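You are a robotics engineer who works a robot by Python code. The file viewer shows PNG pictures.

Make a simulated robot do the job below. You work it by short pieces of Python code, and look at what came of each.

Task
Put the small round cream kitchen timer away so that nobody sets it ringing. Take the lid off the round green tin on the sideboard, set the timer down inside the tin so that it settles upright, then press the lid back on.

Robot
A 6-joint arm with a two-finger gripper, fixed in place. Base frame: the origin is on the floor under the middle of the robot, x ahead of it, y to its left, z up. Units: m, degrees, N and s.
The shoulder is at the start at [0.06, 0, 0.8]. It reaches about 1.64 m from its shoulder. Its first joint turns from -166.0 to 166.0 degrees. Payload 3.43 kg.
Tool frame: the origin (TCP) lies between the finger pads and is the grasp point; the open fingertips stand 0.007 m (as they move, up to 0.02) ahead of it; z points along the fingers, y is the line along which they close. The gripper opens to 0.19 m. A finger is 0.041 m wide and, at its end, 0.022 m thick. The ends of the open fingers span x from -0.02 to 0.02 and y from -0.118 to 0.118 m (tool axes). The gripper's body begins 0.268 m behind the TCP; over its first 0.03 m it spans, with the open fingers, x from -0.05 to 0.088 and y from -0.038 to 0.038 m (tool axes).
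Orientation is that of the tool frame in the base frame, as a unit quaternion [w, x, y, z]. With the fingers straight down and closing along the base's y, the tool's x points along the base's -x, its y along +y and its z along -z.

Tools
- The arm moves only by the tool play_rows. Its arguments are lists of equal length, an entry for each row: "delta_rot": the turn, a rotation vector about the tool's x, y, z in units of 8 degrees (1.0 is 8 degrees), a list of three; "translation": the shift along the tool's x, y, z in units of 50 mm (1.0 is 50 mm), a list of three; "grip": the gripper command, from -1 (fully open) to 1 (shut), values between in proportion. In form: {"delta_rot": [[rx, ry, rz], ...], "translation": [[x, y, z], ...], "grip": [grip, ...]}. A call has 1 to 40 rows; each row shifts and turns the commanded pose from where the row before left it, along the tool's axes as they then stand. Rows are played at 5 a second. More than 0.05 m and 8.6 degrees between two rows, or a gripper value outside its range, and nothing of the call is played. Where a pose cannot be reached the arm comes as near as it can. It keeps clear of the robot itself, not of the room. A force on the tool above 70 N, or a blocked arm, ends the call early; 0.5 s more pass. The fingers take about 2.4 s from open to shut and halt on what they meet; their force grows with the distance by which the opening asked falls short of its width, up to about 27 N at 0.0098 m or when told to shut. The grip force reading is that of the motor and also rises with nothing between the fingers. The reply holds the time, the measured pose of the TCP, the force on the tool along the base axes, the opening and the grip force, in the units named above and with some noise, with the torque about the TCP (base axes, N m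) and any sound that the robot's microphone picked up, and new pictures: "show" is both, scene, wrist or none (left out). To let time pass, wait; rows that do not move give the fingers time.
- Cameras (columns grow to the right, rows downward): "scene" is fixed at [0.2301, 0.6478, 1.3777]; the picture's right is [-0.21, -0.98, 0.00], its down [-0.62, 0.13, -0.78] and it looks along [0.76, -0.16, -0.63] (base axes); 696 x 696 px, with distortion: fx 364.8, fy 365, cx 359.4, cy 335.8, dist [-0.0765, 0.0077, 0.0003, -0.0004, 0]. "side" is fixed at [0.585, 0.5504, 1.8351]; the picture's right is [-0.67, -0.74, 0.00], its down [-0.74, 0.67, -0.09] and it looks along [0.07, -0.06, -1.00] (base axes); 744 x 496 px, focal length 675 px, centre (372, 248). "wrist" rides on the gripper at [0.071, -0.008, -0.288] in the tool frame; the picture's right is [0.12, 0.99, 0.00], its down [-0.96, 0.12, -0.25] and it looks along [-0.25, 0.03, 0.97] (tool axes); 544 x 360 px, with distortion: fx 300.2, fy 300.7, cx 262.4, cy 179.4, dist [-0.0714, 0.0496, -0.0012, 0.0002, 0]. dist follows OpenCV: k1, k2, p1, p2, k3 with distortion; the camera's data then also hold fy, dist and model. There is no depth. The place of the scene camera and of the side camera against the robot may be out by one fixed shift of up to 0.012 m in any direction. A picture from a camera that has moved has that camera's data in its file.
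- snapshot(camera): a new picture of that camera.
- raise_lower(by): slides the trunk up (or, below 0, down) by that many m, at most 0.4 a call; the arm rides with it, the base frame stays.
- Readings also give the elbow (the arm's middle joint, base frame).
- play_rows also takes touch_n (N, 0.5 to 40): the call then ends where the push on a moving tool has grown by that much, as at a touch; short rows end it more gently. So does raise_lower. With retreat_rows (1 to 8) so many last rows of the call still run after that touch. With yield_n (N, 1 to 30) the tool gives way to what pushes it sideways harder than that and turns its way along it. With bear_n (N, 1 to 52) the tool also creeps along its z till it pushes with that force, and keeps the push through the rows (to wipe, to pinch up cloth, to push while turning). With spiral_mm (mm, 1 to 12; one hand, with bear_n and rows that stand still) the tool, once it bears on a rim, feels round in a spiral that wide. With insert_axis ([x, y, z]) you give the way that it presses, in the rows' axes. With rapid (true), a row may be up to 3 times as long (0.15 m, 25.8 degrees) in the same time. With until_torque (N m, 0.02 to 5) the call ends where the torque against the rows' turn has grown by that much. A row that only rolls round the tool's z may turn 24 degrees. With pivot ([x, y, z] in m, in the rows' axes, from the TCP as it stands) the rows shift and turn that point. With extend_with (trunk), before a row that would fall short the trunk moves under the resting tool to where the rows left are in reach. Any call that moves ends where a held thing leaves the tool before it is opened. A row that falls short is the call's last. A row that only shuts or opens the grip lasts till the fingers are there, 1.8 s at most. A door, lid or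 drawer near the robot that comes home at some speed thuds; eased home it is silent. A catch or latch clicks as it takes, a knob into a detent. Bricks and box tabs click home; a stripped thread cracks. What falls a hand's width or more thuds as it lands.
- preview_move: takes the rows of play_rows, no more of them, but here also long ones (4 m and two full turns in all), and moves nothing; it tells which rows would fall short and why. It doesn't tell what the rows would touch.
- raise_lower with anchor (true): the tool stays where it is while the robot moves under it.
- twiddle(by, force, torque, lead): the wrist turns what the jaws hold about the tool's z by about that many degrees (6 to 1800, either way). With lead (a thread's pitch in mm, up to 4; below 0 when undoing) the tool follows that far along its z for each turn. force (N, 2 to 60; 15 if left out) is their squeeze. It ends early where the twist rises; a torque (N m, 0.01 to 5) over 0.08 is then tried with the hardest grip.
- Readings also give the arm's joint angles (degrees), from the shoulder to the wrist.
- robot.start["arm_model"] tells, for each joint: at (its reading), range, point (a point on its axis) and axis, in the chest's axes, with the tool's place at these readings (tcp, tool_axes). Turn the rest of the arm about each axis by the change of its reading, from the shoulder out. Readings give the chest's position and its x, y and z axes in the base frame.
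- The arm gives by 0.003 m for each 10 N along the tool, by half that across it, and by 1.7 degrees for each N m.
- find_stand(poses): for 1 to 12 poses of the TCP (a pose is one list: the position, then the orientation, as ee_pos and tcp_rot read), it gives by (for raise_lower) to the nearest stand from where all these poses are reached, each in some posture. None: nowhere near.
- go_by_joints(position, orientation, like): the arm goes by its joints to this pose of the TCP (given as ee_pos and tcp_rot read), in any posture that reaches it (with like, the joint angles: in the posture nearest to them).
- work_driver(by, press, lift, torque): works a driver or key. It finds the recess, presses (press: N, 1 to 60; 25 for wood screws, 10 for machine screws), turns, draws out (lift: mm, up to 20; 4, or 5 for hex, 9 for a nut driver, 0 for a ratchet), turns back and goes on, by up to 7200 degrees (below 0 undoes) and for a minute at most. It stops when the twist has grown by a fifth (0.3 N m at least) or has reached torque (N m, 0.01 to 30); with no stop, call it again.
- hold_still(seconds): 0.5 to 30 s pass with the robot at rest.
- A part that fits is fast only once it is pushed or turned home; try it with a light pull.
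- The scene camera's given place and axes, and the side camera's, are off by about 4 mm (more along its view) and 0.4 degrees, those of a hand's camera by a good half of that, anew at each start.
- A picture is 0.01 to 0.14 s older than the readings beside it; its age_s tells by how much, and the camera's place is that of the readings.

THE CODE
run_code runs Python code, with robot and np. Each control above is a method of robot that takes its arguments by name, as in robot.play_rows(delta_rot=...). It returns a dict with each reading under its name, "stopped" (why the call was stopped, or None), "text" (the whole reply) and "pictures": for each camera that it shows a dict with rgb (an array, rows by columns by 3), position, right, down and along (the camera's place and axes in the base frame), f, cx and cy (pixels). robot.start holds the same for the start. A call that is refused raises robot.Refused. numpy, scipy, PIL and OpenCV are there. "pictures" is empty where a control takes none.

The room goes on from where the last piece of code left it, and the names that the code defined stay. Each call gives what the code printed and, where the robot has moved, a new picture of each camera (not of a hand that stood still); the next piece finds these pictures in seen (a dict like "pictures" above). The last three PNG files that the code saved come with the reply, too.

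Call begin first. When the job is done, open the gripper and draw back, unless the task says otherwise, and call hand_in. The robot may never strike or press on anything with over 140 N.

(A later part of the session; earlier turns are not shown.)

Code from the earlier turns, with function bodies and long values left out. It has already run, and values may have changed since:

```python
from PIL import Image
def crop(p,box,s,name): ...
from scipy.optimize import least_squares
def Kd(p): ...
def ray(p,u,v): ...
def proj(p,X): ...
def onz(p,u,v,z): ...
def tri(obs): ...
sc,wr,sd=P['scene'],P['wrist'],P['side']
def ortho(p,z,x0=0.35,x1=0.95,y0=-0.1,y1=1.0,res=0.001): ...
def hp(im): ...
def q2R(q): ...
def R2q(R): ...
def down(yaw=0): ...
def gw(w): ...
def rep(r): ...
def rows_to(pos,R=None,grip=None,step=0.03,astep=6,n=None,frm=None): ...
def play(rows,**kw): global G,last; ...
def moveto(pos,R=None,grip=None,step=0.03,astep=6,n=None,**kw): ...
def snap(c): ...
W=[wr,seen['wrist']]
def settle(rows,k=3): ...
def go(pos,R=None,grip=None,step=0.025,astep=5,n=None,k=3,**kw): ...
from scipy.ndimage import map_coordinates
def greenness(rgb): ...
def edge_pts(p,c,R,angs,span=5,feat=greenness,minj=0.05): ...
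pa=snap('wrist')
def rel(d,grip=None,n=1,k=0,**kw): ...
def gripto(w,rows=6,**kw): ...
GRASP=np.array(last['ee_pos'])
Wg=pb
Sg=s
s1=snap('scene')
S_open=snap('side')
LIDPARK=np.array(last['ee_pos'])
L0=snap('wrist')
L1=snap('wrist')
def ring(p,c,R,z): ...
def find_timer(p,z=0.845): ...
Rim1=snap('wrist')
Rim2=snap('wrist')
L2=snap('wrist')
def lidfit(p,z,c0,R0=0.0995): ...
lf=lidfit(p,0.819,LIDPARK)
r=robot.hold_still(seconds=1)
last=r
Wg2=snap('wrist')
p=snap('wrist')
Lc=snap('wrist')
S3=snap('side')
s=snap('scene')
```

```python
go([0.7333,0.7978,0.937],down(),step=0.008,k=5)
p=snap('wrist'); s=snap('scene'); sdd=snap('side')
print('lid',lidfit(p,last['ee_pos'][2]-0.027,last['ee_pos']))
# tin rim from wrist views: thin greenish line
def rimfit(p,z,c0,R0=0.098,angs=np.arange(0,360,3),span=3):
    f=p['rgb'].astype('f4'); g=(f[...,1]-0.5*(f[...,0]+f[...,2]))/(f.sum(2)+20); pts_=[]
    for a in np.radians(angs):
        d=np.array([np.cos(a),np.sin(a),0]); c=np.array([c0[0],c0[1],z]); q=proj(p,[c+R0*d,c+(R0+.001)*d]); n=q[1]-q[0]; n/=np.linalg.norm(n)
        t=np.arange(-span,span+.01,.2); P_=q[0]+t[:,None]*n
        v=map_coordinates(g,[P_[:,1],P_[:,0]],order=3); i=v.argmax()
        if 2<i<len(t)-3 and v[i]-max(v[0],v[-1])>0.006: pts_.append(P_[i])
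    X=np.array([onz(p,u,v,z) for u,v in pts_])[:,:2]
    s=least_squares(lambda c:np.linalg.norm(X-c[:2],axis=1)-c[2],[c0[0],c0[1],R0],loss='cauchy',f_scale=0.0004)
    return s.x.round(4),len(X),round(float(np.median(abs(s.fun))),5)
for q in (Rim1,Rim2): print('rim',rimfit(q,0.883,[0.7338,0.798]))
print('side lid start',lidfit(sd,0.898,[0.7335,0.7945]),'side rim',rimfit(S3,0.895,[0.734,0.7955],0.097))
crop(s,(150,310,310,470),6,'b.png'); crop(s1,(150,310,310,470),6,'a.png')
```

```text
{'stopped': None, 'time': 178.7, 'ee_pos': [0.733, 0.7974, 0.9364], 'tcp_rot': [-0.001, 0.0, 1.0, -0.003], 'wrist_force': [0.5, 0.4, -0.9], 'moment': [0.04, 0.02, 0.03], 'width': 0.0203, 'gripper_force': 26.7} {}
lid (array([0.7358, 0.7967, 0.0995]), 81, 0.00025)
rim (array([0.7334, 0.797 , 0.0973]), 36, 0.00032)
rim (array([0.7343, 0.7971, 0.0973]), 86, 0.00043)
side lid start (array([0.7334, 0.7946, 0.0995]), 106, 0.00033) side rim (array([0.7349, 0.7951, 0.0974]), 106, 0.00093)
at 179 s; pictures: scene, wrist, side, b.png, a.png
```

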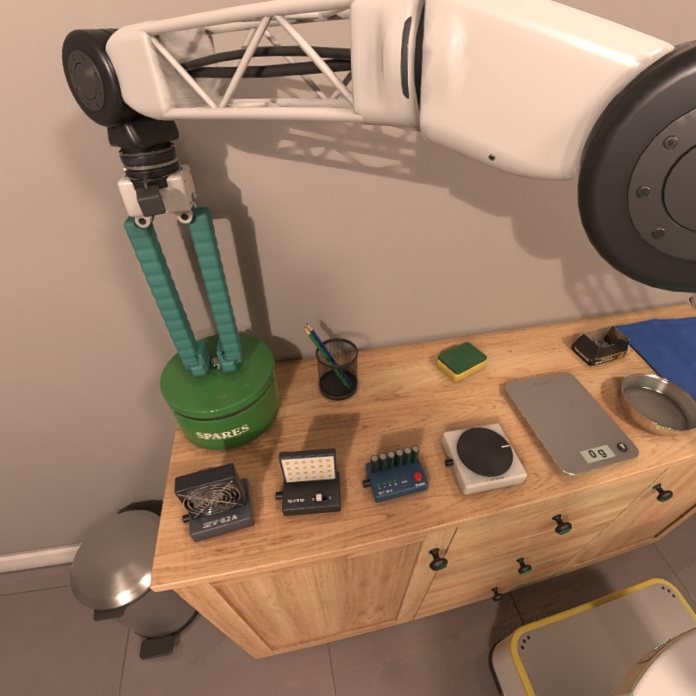

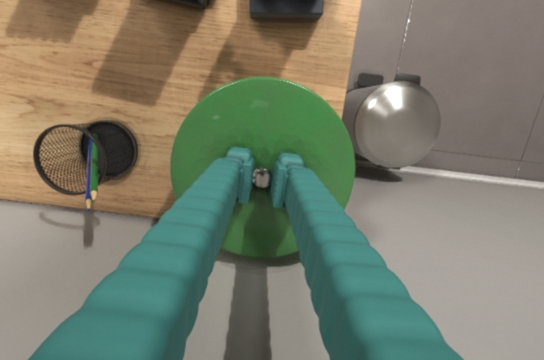

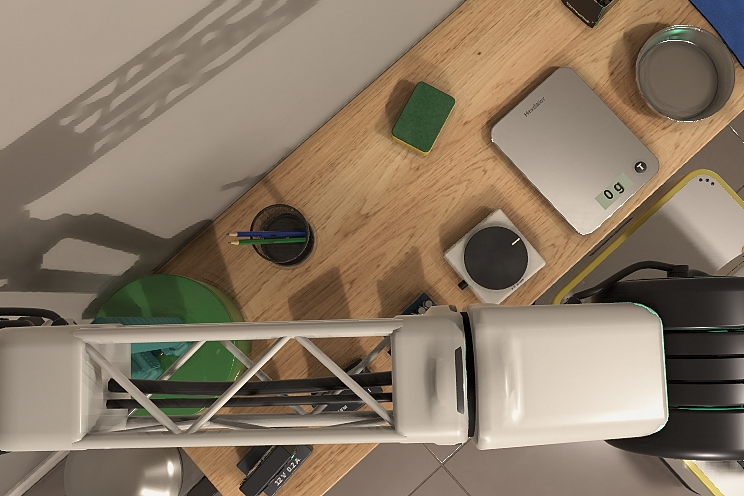

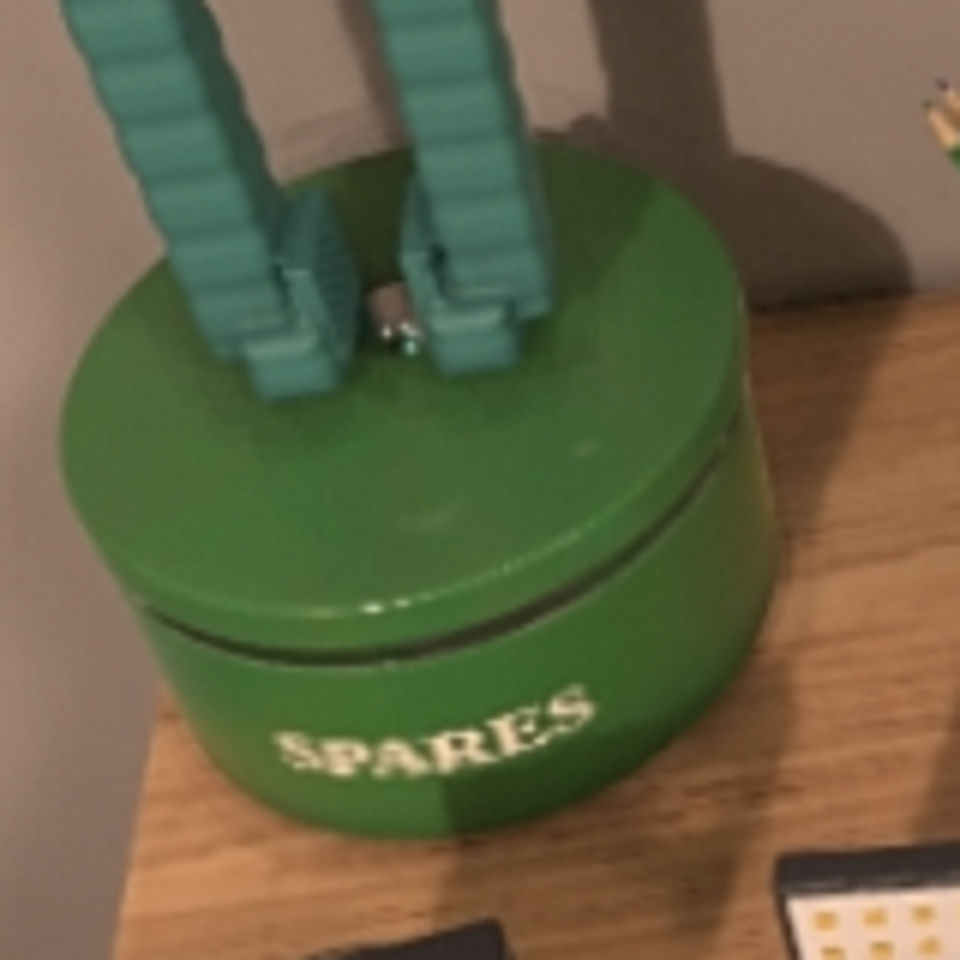

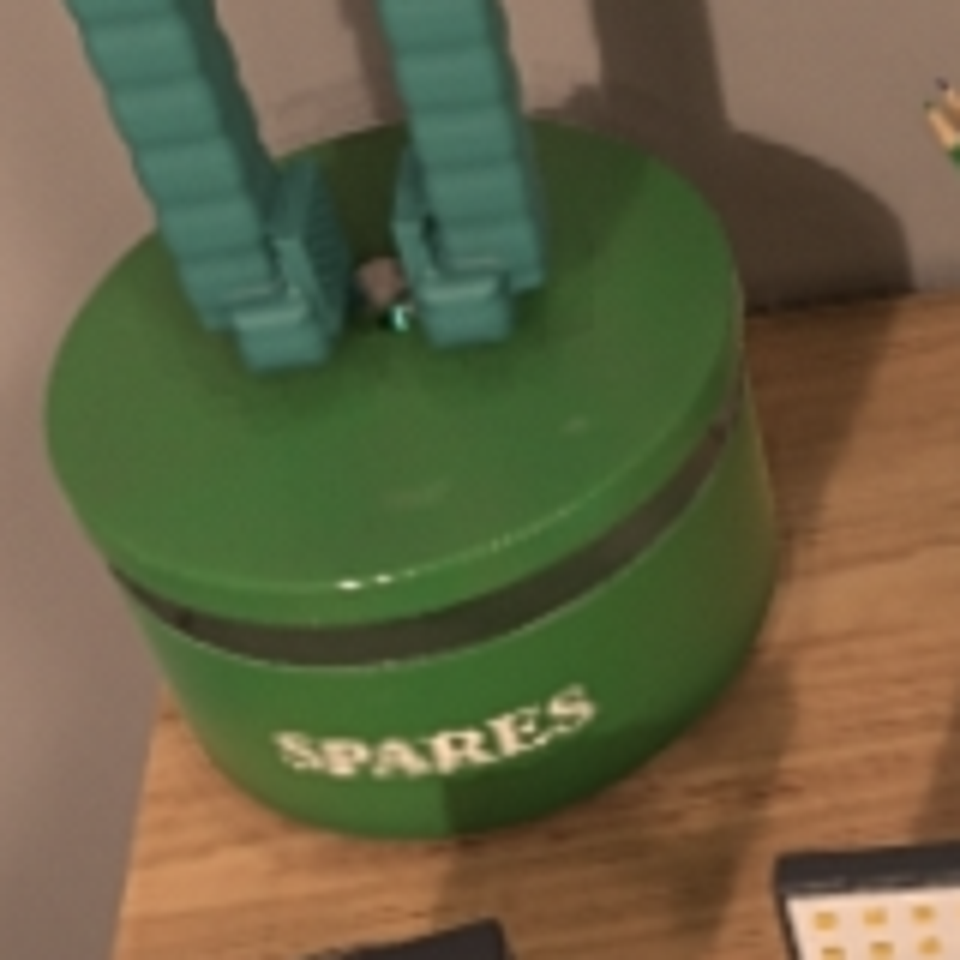

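```python
gf=lambda im:(im[...,1].astype('f4')-np.maximum(im[...,0],im[...,2]))/(im.astype('f4').sum(2)+20)
def arcfit(p,z,c0,angs,R0=0.0995,fixR=True,span=4,minj=0.08):
    e=edge_pts(p,[c0[0],c0[1],z],R0,np.radians(angs),span=span,feat=gf,minj=minj)
    X=np.array([onz(p,u,v,z) for u,v in e])[:,:2]
    s=least_squares(lambda c:np.linalg.norm(X-c[:2],axis=1)-(R0 if fixR else c[2]),[c0[0],c0[1],R0],loss='cauchy',f_scale=0.0004)
    return s.x.round(4),len(e),round(float(np.median(abs(s.fun))),5)
A=np.arange(-60,45,2)
dz=last['ee_pos'][2]-0.912
print('side ref',arcfit(sd,0.898,[0.7334,0.7946],A),'now',arcfit(sdd,0.898+dz,[0.735,0.794],A))
A=np.r_[np.arange(-70,-25,2),np.arange(40,115,2)]
for z0 in (0.897,0.902):
    ref=arcfit(sc,z0,[0.734,0.797],A,fixR=False); print('scene ref',ref)
    print('  grasp',arcfit(Sg,z0,ref[0],A,R0=ref[0][2]),'s1',arcfit(s1,z0+0.0351,ref[0],A,R0=ref[0][2]),'now',arcfit(s,z0+dz,ref[0],A,R0=ref[0][2]))
```

```text
side ref (array([0.7333, 0.7949, 0.0995]), 53, 0.00018) now (array([0.7344, 0.7949, 0.0995]), 41, 0.00014)
scene ref (array([0.7416, 0.7996, 0.0997]), 58, 8e-05)
  grasp (array([0.7436, 0.8005, 0.0997]), 55, 0.0001) s1 (array([0.7439, 0.8   , 0.0997]), 55, 0.00013) now (array([0.7442, 0.7993, 0.0997]), 55, 0.00013)
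scene ref (array([0.7382, 0.7986, 0.0984]), 61, 0.00011)
  grasp (array([0.7388, 0.7991, 0.0984]), 55, 0.00022) s1 (array([0.7385, 0.7984, 0.0984]), 55, 0.00012) now (array([0.7391, 0.7978, 0.0984]), 55, 0.00015)
at 179 s; pictures: none, as the robot has not moved
```

```python
rel([-0.0013,0.0005,-0.003],n=3,k=4,nominal=True,touch_n=3)
p=snap('wrist'); sdd=snap('side'); dz=last['ee_pos'][2]-0.912
print('lid',lidfit(p,last['ee_pos'][2]-0.027,last['ee_pos']),'side',arcfit(sdd,0.898+dz,[0.735,0.794],np.arange(-60,45,2)))
r=rel([0,0,-0.026],n=26,touch_n=3,nominal=True)
r=robot.hold_still(seconds=1); print(r['text']); last=r
s=snap('scene');crop(s,(150,310,310,470),6,'b.png')
```

```text
{'stopped': None, 'time': 180.3, 'ee_pos': [0.7317, 0.7975, 0.932], 'tcp_rot': [-0.001, 0.0, 1.0, -0.003], 'wrist_force': [0.4, -0.2, -1.3], 'moment': [-0.02, 0.01, 0.01], 'width': 0.0203, 'gripper_force': 26.6} {}
lid (array([0.7347, 0.7988, 0.1   ]), 79, 0.00031) side (array([0.7332, 0.7964, 0.0995]), 43, 0.00014)
{'stopped': "stopped in row 25: the force on the tool changed by as much as was asked; the commanded pose now lies on the row's line, as far along as the tool got", 'time': 185.8, 'ee_pos': [0.7325, 0.7987, 0.9124], 'tcp_rot': [-0.002, 0.0, 1.0, -0.001], 'wrist_force': [0.6, -1.7, -0.8], 'moment': [0.07, 0.02, 0.01], 'width': 0.0203, 'gripper_force': 26.7} {'heard': 'snap'}
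time: 186.8
ee_pos: [0.7326, 0.7988, 0.9125]
tcp_rot: [-0.002, 0.0, 1.0, -0.002]
wrist_force: [0.6, -2.1, -1.3]
mean force: [-0.03, -2.49, -1.01]
moment: [0.06, 0.0, 0.02]
width: 0.0203
gripper_force: 26.5
joint angles: [-49.9, 44.5, 0.0, 50.8, 0.0, 84.8, 49.9]
elbow: [0.3988, 0.4071, 1.3279]
trunk travel left (down, up): [-0.231, 0.009]
chest position: [-0.0005, -0.0004, 0.8564]
chest axes: [[1.0, 0.0, -0.0001], [0.0, 1.0, -0.0004], [0.0001, 0.0004, 1.0]]
at 187 s; pictures: scene, wrist, side, b.png
```

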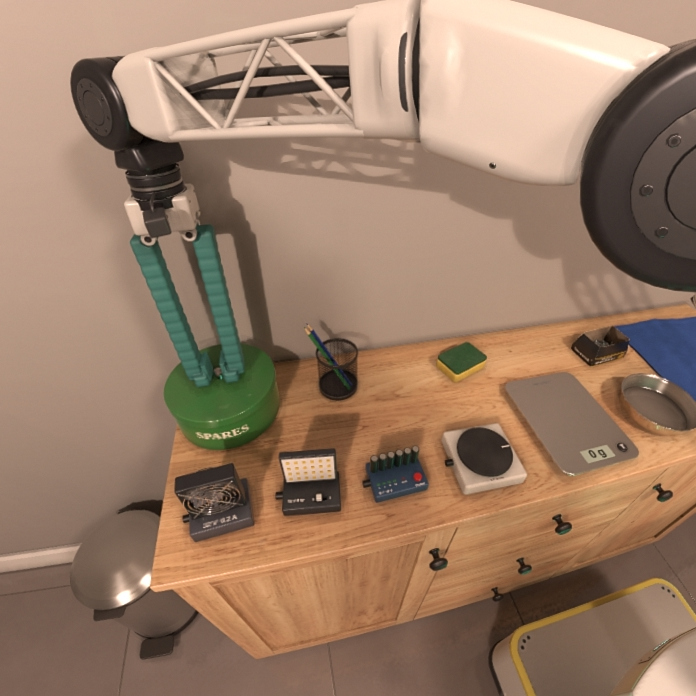

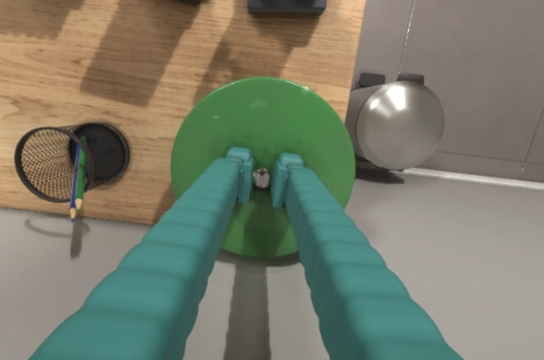

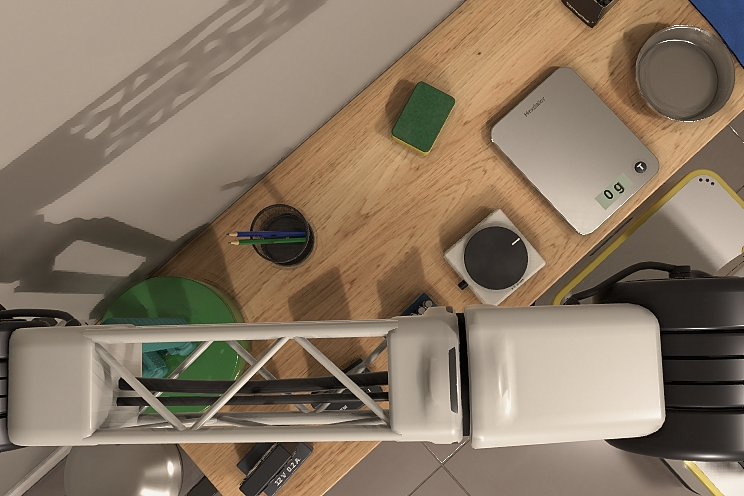

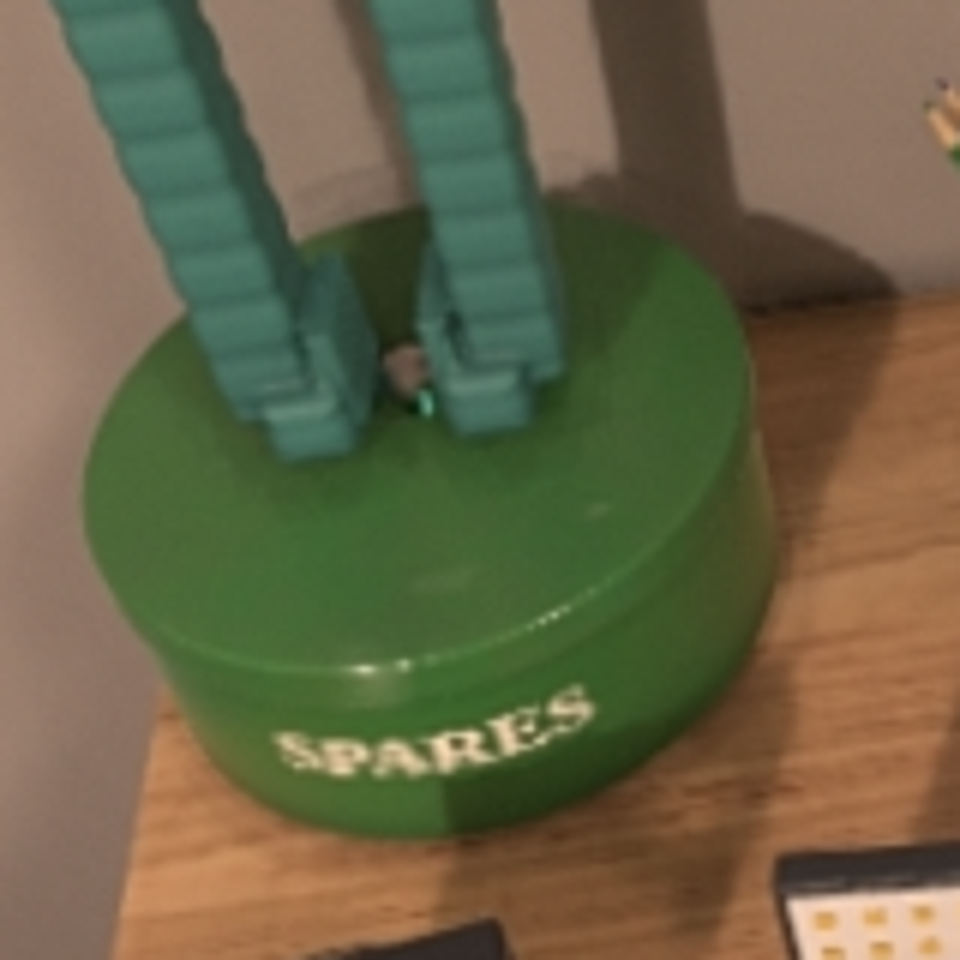

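```python
rel([0,-0.0007,0],n=1,k=3,nominal=True)
r=rel([0,0,-0.006],n=12,touch_n=12,nominal=True)
r=robot.hold_still(seconds=1); print(r['ee_pos'],r['mean force'],r.get('heard')); last=r
if r['mean force'][2]>5:
    rel([0,0,0.0003*(r['mean force'][2]-3)],n=3,k=3,nominal=True); print(last.get('mean force'))
gripto(0.05,6)
r=robot.hold_still(seconds=1); print(r['ee_pos'],r['mean force'],r.get('heard')); last=r
s=snap('scene');crop(s,(150,310,310,470),6,'b.png')
```

```text
{'stopped': None, 'time': 187.6, 'ee_pos': [0.732, 0.7984, 0.9128], 'tcp_rot': [-0.002, 0.0, 1.0, -0.002], 'wrist_force': [1.9, -0.3, 1.9], 'moment': [0.02, -0.02, -0.05], 'width': 0.0203, 'gripper_force': 26.8} {}
{'stopped': "stopped in row 12: the force on the tool changed by as much as was asked; the commanded pose now lies on the row's line, as far along as the tool got", 'time': 190.7, 'ee_pos': [0.732, 0.7985, 0.9128], 'tcp_rot': [-0.002, 0.0, 1.0, -0.002], 'wrist_force': [0.8, -1.5, 1.0], 'moment': [0.05, -0.03, 0.05], 'width': 0.0203, 'gripper_force': 26.9} {}
[0.732, 0.7985, 0.9128] [-0.02, -2.16, 1.33] None
{'stopped': None, 'time': 195.1, 'ee_pos': [0.7321, 0.7987, 0.9122], 'tcp_rot': [-0.001, 0.0, 1.0, -0.002], 'wrist_force': [0.0, 0.6, 0.2], 'moment': [-0.01, 0.0, -0.04], 'width': 0.0503, 'gripper_force': 0.1} {}
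[0.7321, 0.7987, 0.9122] [0.15, -0.04, 0.08] None
at 196 s; pictures: scene, wrist, side, b.png
```

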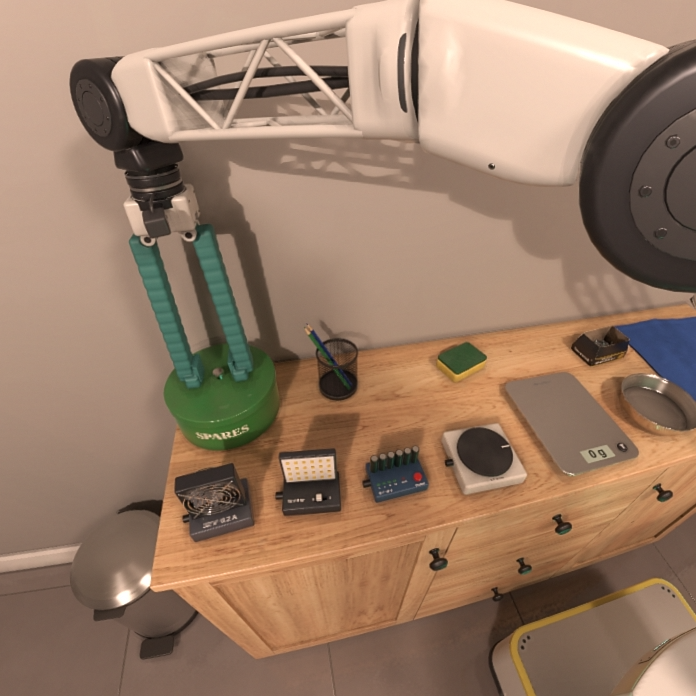

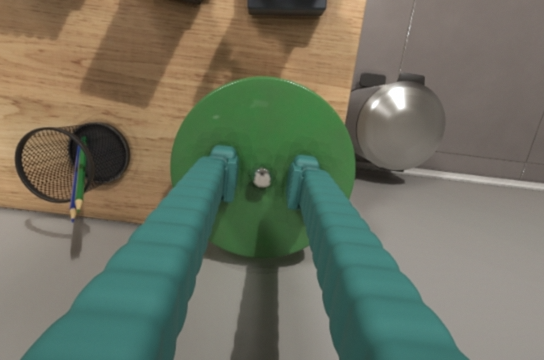

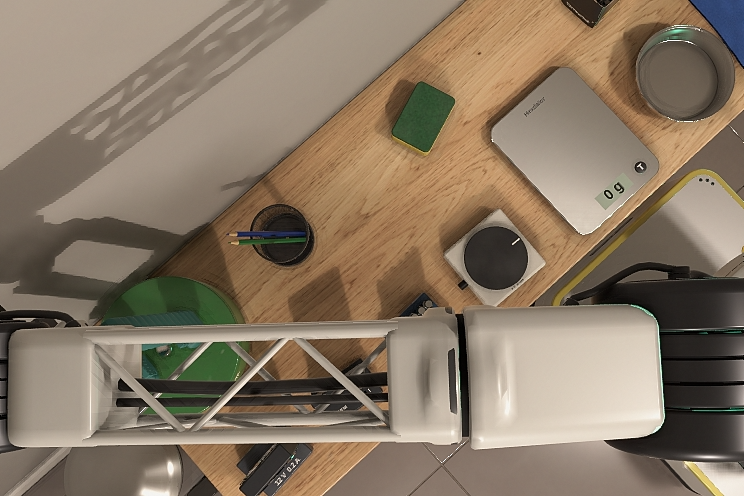

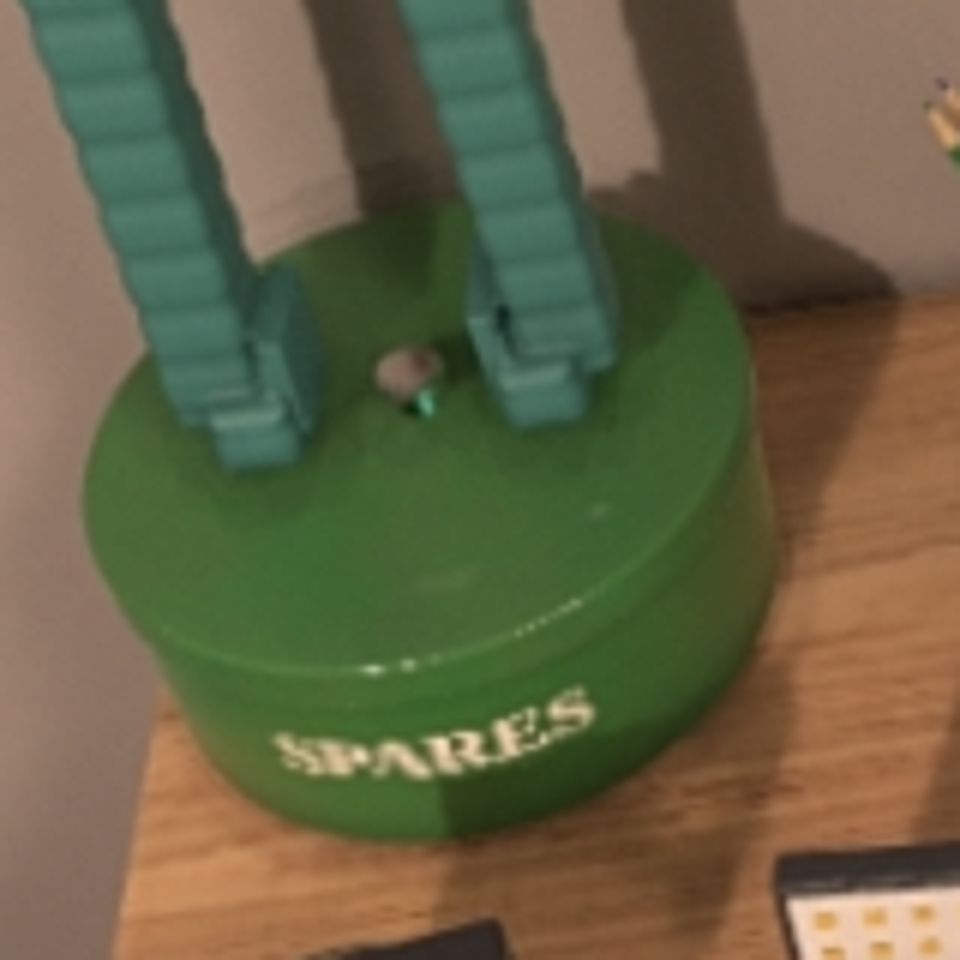

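```python
r=rel([0,0,-0.012],n=16,touch_n=18,nominal=True); print(r['text'])
rel([0,0,0.05],n=8,k=2,nominal=True)
Wf=snap('wrist'); print(lidfit(Wf,0.885,GRASP))
go([0.68,0.74,1.06],down(),step=0.02,k=0)
go([0.63,0.2,1.10],down(),step=0.035,k=0,grip=-1.0)
go([0.62,-0.15,1.12],down(),step=0.035,k=4)
Fs=snap('scene');Fd=snap('side');Fw=snap('wrist')
print('side lid',lidfit(sd,0.898,[0.7335,0.7945]),lidfit(Fd,0.898,[0.7335,0.7945]))
A=np.r_[np.arange(-70,115,2)]
print('scene lid',arcfit(sc,0.902,[0.738,0.7986],A,fixR=False),arcfit(Fs,0.902,[0.738,0.7986],A,fixR=False))
def c_(q,b,s): return np.array(Image.fromarray(q['rgb']).crop(b).resize(((b[2]-b[0])*s,(b[3]-b[1])*s),Image.BICUBIC))
Image.fromarray(np.hstack([c_(q,(150,320,300,460),5) for q in (sc,Fs)])).save('a.png')
Image.fromarray(np.vstack([W[2]['rgb'],Fw['rgb']])).save('b.png')
Image.fromarray(np.vstack([c_(q,(160,300,696,560),2) for q in (sc,Fs)])).save('c.png')
```

```text
{'stopped': "stopped in row 14: the force on the tool changed by as much as was asked; the commanded pose now lies on the row's line, as far along as the tool got", 'time': 199.5, 'ee_pos': [0.732, 0.7983, 0.9093], 'tcp_rot': [0.001, 0.001, 1.0, 0.0], 'wrist_force': [-0.3, -1.2, 2.2], 'moment': [0.01, 0.02, 0.0], 'width': 0.0503, 'gripper_force': 0.1} {}
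time: 199.5
ee_pos: [0.732, 0.7983, 0.9093]
tcp_rot: [0.001, 0.001, 1.0, 0.0]
wrist_force: [-0.3, -1.2, 2.2]
moment: [0.01, 0.02, 0.0]
width: 0.0503
gripper_force: 0.1
joint angles: [-49.9, 44.3, 0.0, 51.5, 0.0, 84.1, 49.9]
elbow: [0.3994, 0.4038, 1.3291]
joints allow a turn about the tool's z of: [120.0, -220.0]
trunk travel left (down, up): [-0.231, 0.009]
chest position: [-0.0006, -0.0004, 0.8563]
chest axes: [[1.0, -0.0001, 0.0], [0.0001, 1.0, -0.0003], [0.0, 0.0003, 1.0]]
stopped in row 14: the force on the tool changed by as much as was asked; the commanded pose now lies on the row's line, as far along as the tool got
{'stopped': None, 'time': 201.6, 'ee_pos': [0.7314, 0.7972, 0.9574], 'tcp_rot': [0.001, 0.001, 1.0, 0.0], 'wrist_force': [-0.1, -0.1, -1.0], 'moment': [-0.01, -0.01, 0.02], 'width': 0.0503, 'gripper_force': 0.0} {}
(array([0.734 , 0.799 , 0.0993]), 80, 0.00028)
{'stopped': None, 'time': 203.4, 'ee_pos': [0.6785, 0.7409, 1.0631], 'tcp_rot': [-0.002, 0.0, 1.0, -0.001], 'wrist_force': [-0.9, -0.6, 0.9], 'moment': [0.04, -0.04, -0.02], 'width': 0.0503, 'gripper_force': 0.0} {}
{'stopped': None, 'time': 207.2, 'ee_pos': [0.6382, 0.1988, 1.1001], 'tcp_rot': [0.0, -0.006, 1.0, 0.0], 'wrist_force': [0.2, 0.4, -0.2], 'moment': [0.01, -0.05, 0.03], 'width': 0.19, 'gripper_force': 0.0} {}
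{'stopped': None, 'time': 210.0, 'ee_pos': [0.6149, -0.1492, 1.118], 'tcp_rot': [-0.001, 0.003, 1.0, 0.0], 'wrist_force': [0.0, 0.4, -0.9], 'moment': [0.01, -0.02, 0.01], 'width': 0.19, 'gripper_force': 0.1} {}
side lid (array([0.7334, 0.7946, 0.0995]), 106, 0.00033) (array([0.7328, 0.7953, 0.0995]), 108, 0.00034)
scene lid (array([0.7388, 0.7988, 0.0983]), 93, 0.00016) (array([0.7381, 0.7994, 0.0984]), 93, 0.00011)
at 210 s; pictures: scene, wrist, side, a.png, b.png, c.png
```

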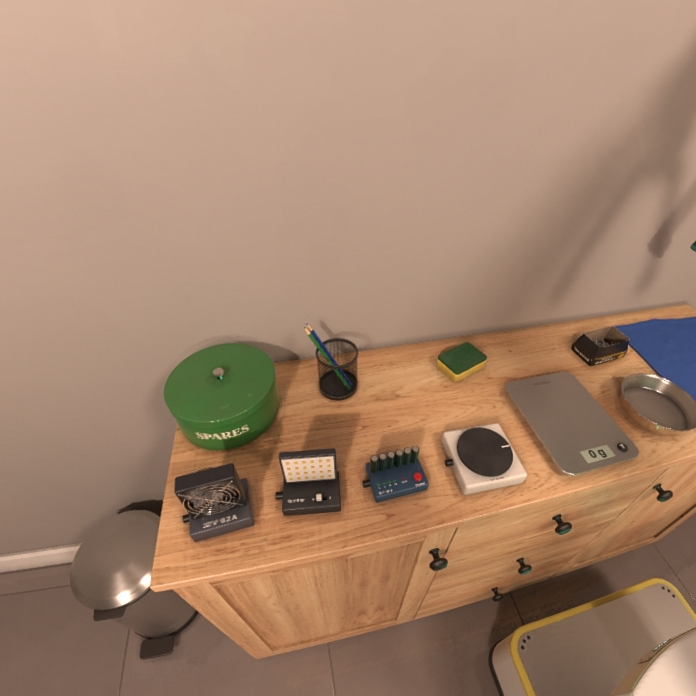

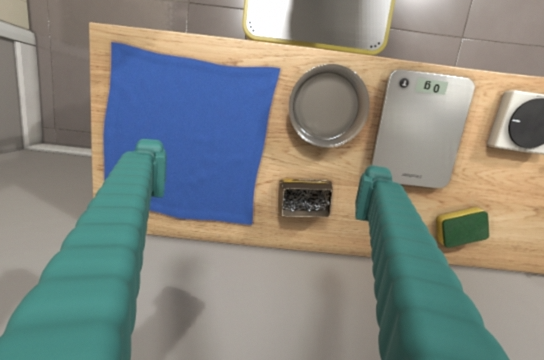

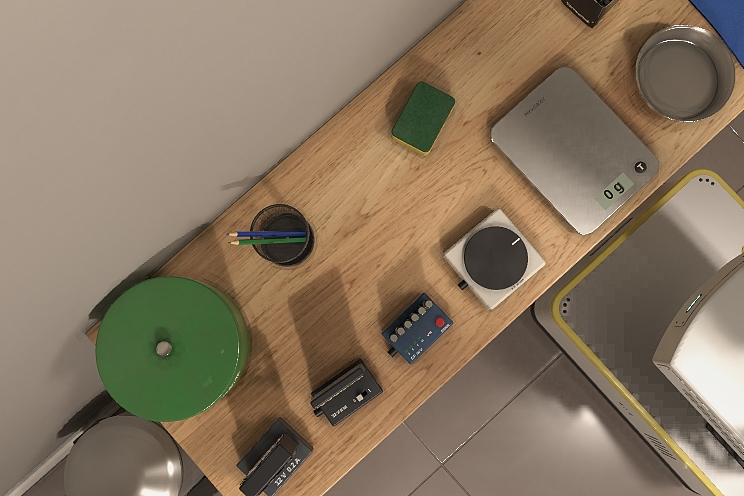

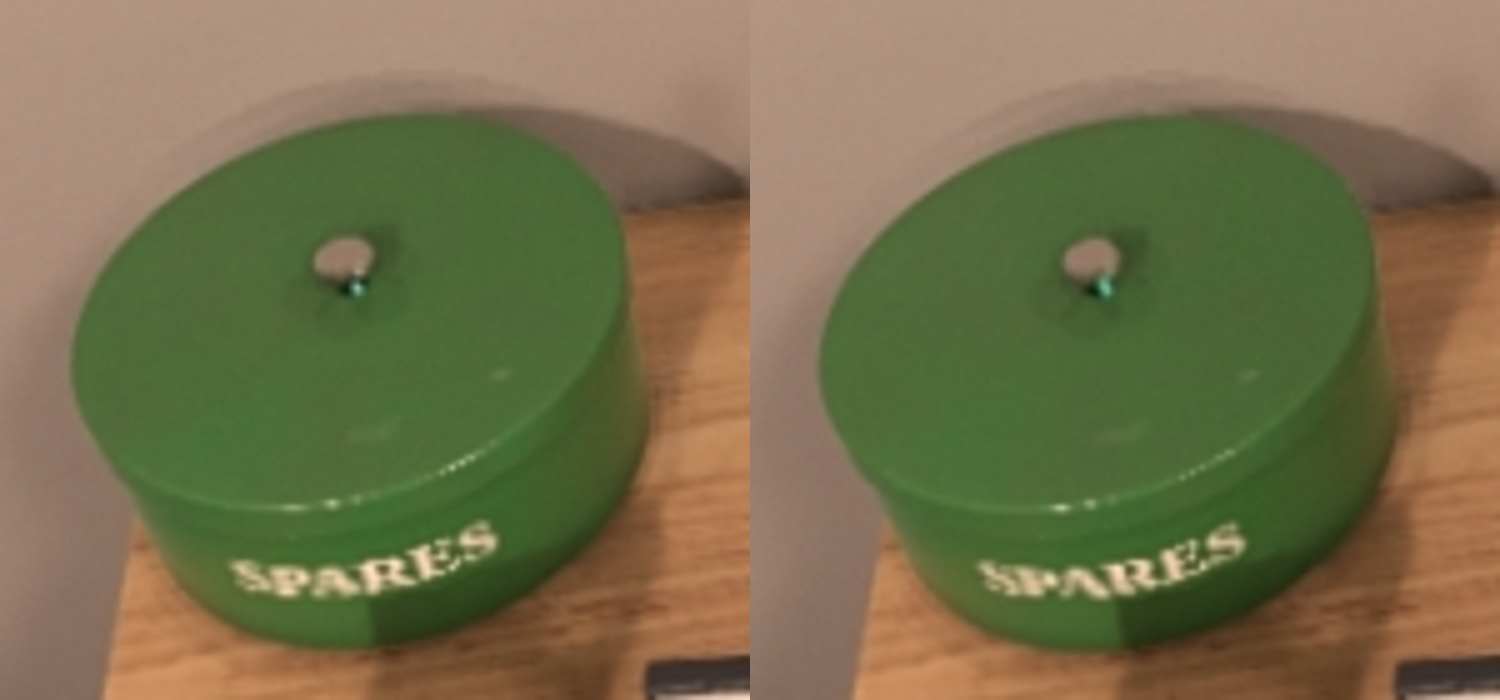

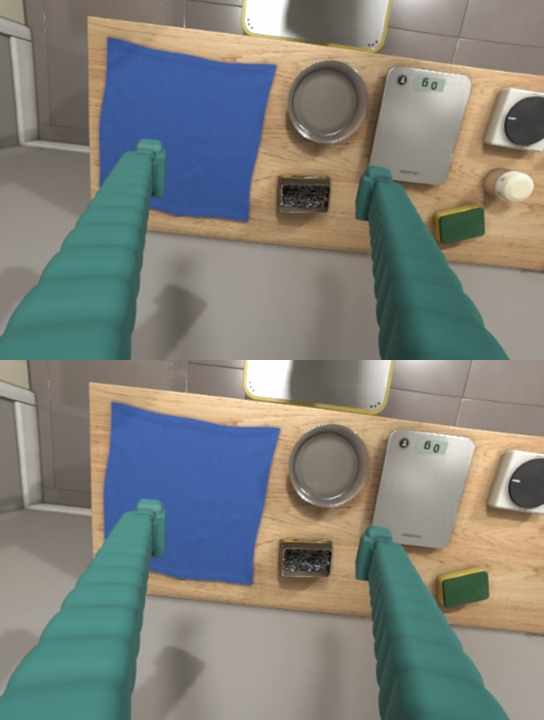

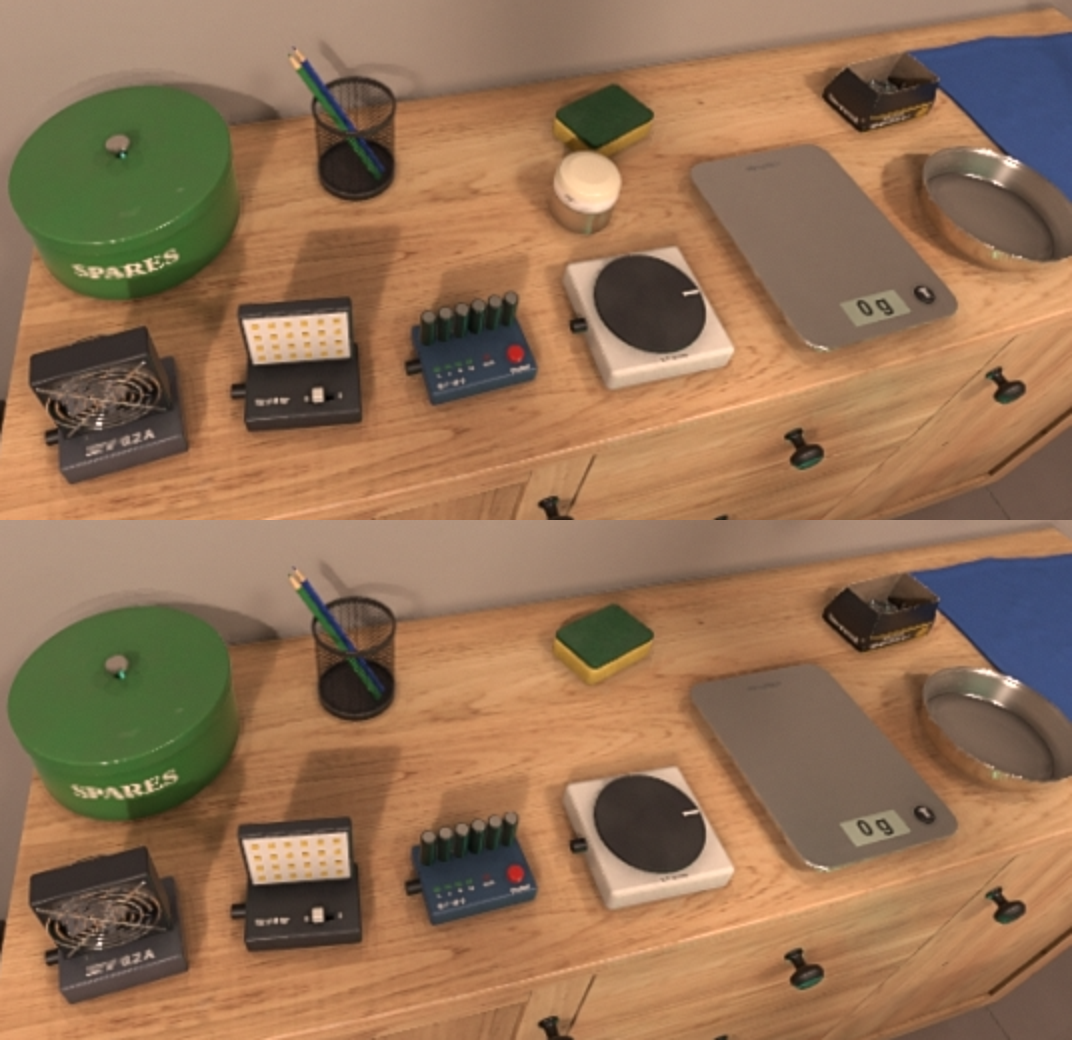

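Request:
hand_in()

```text
Handed in.
```

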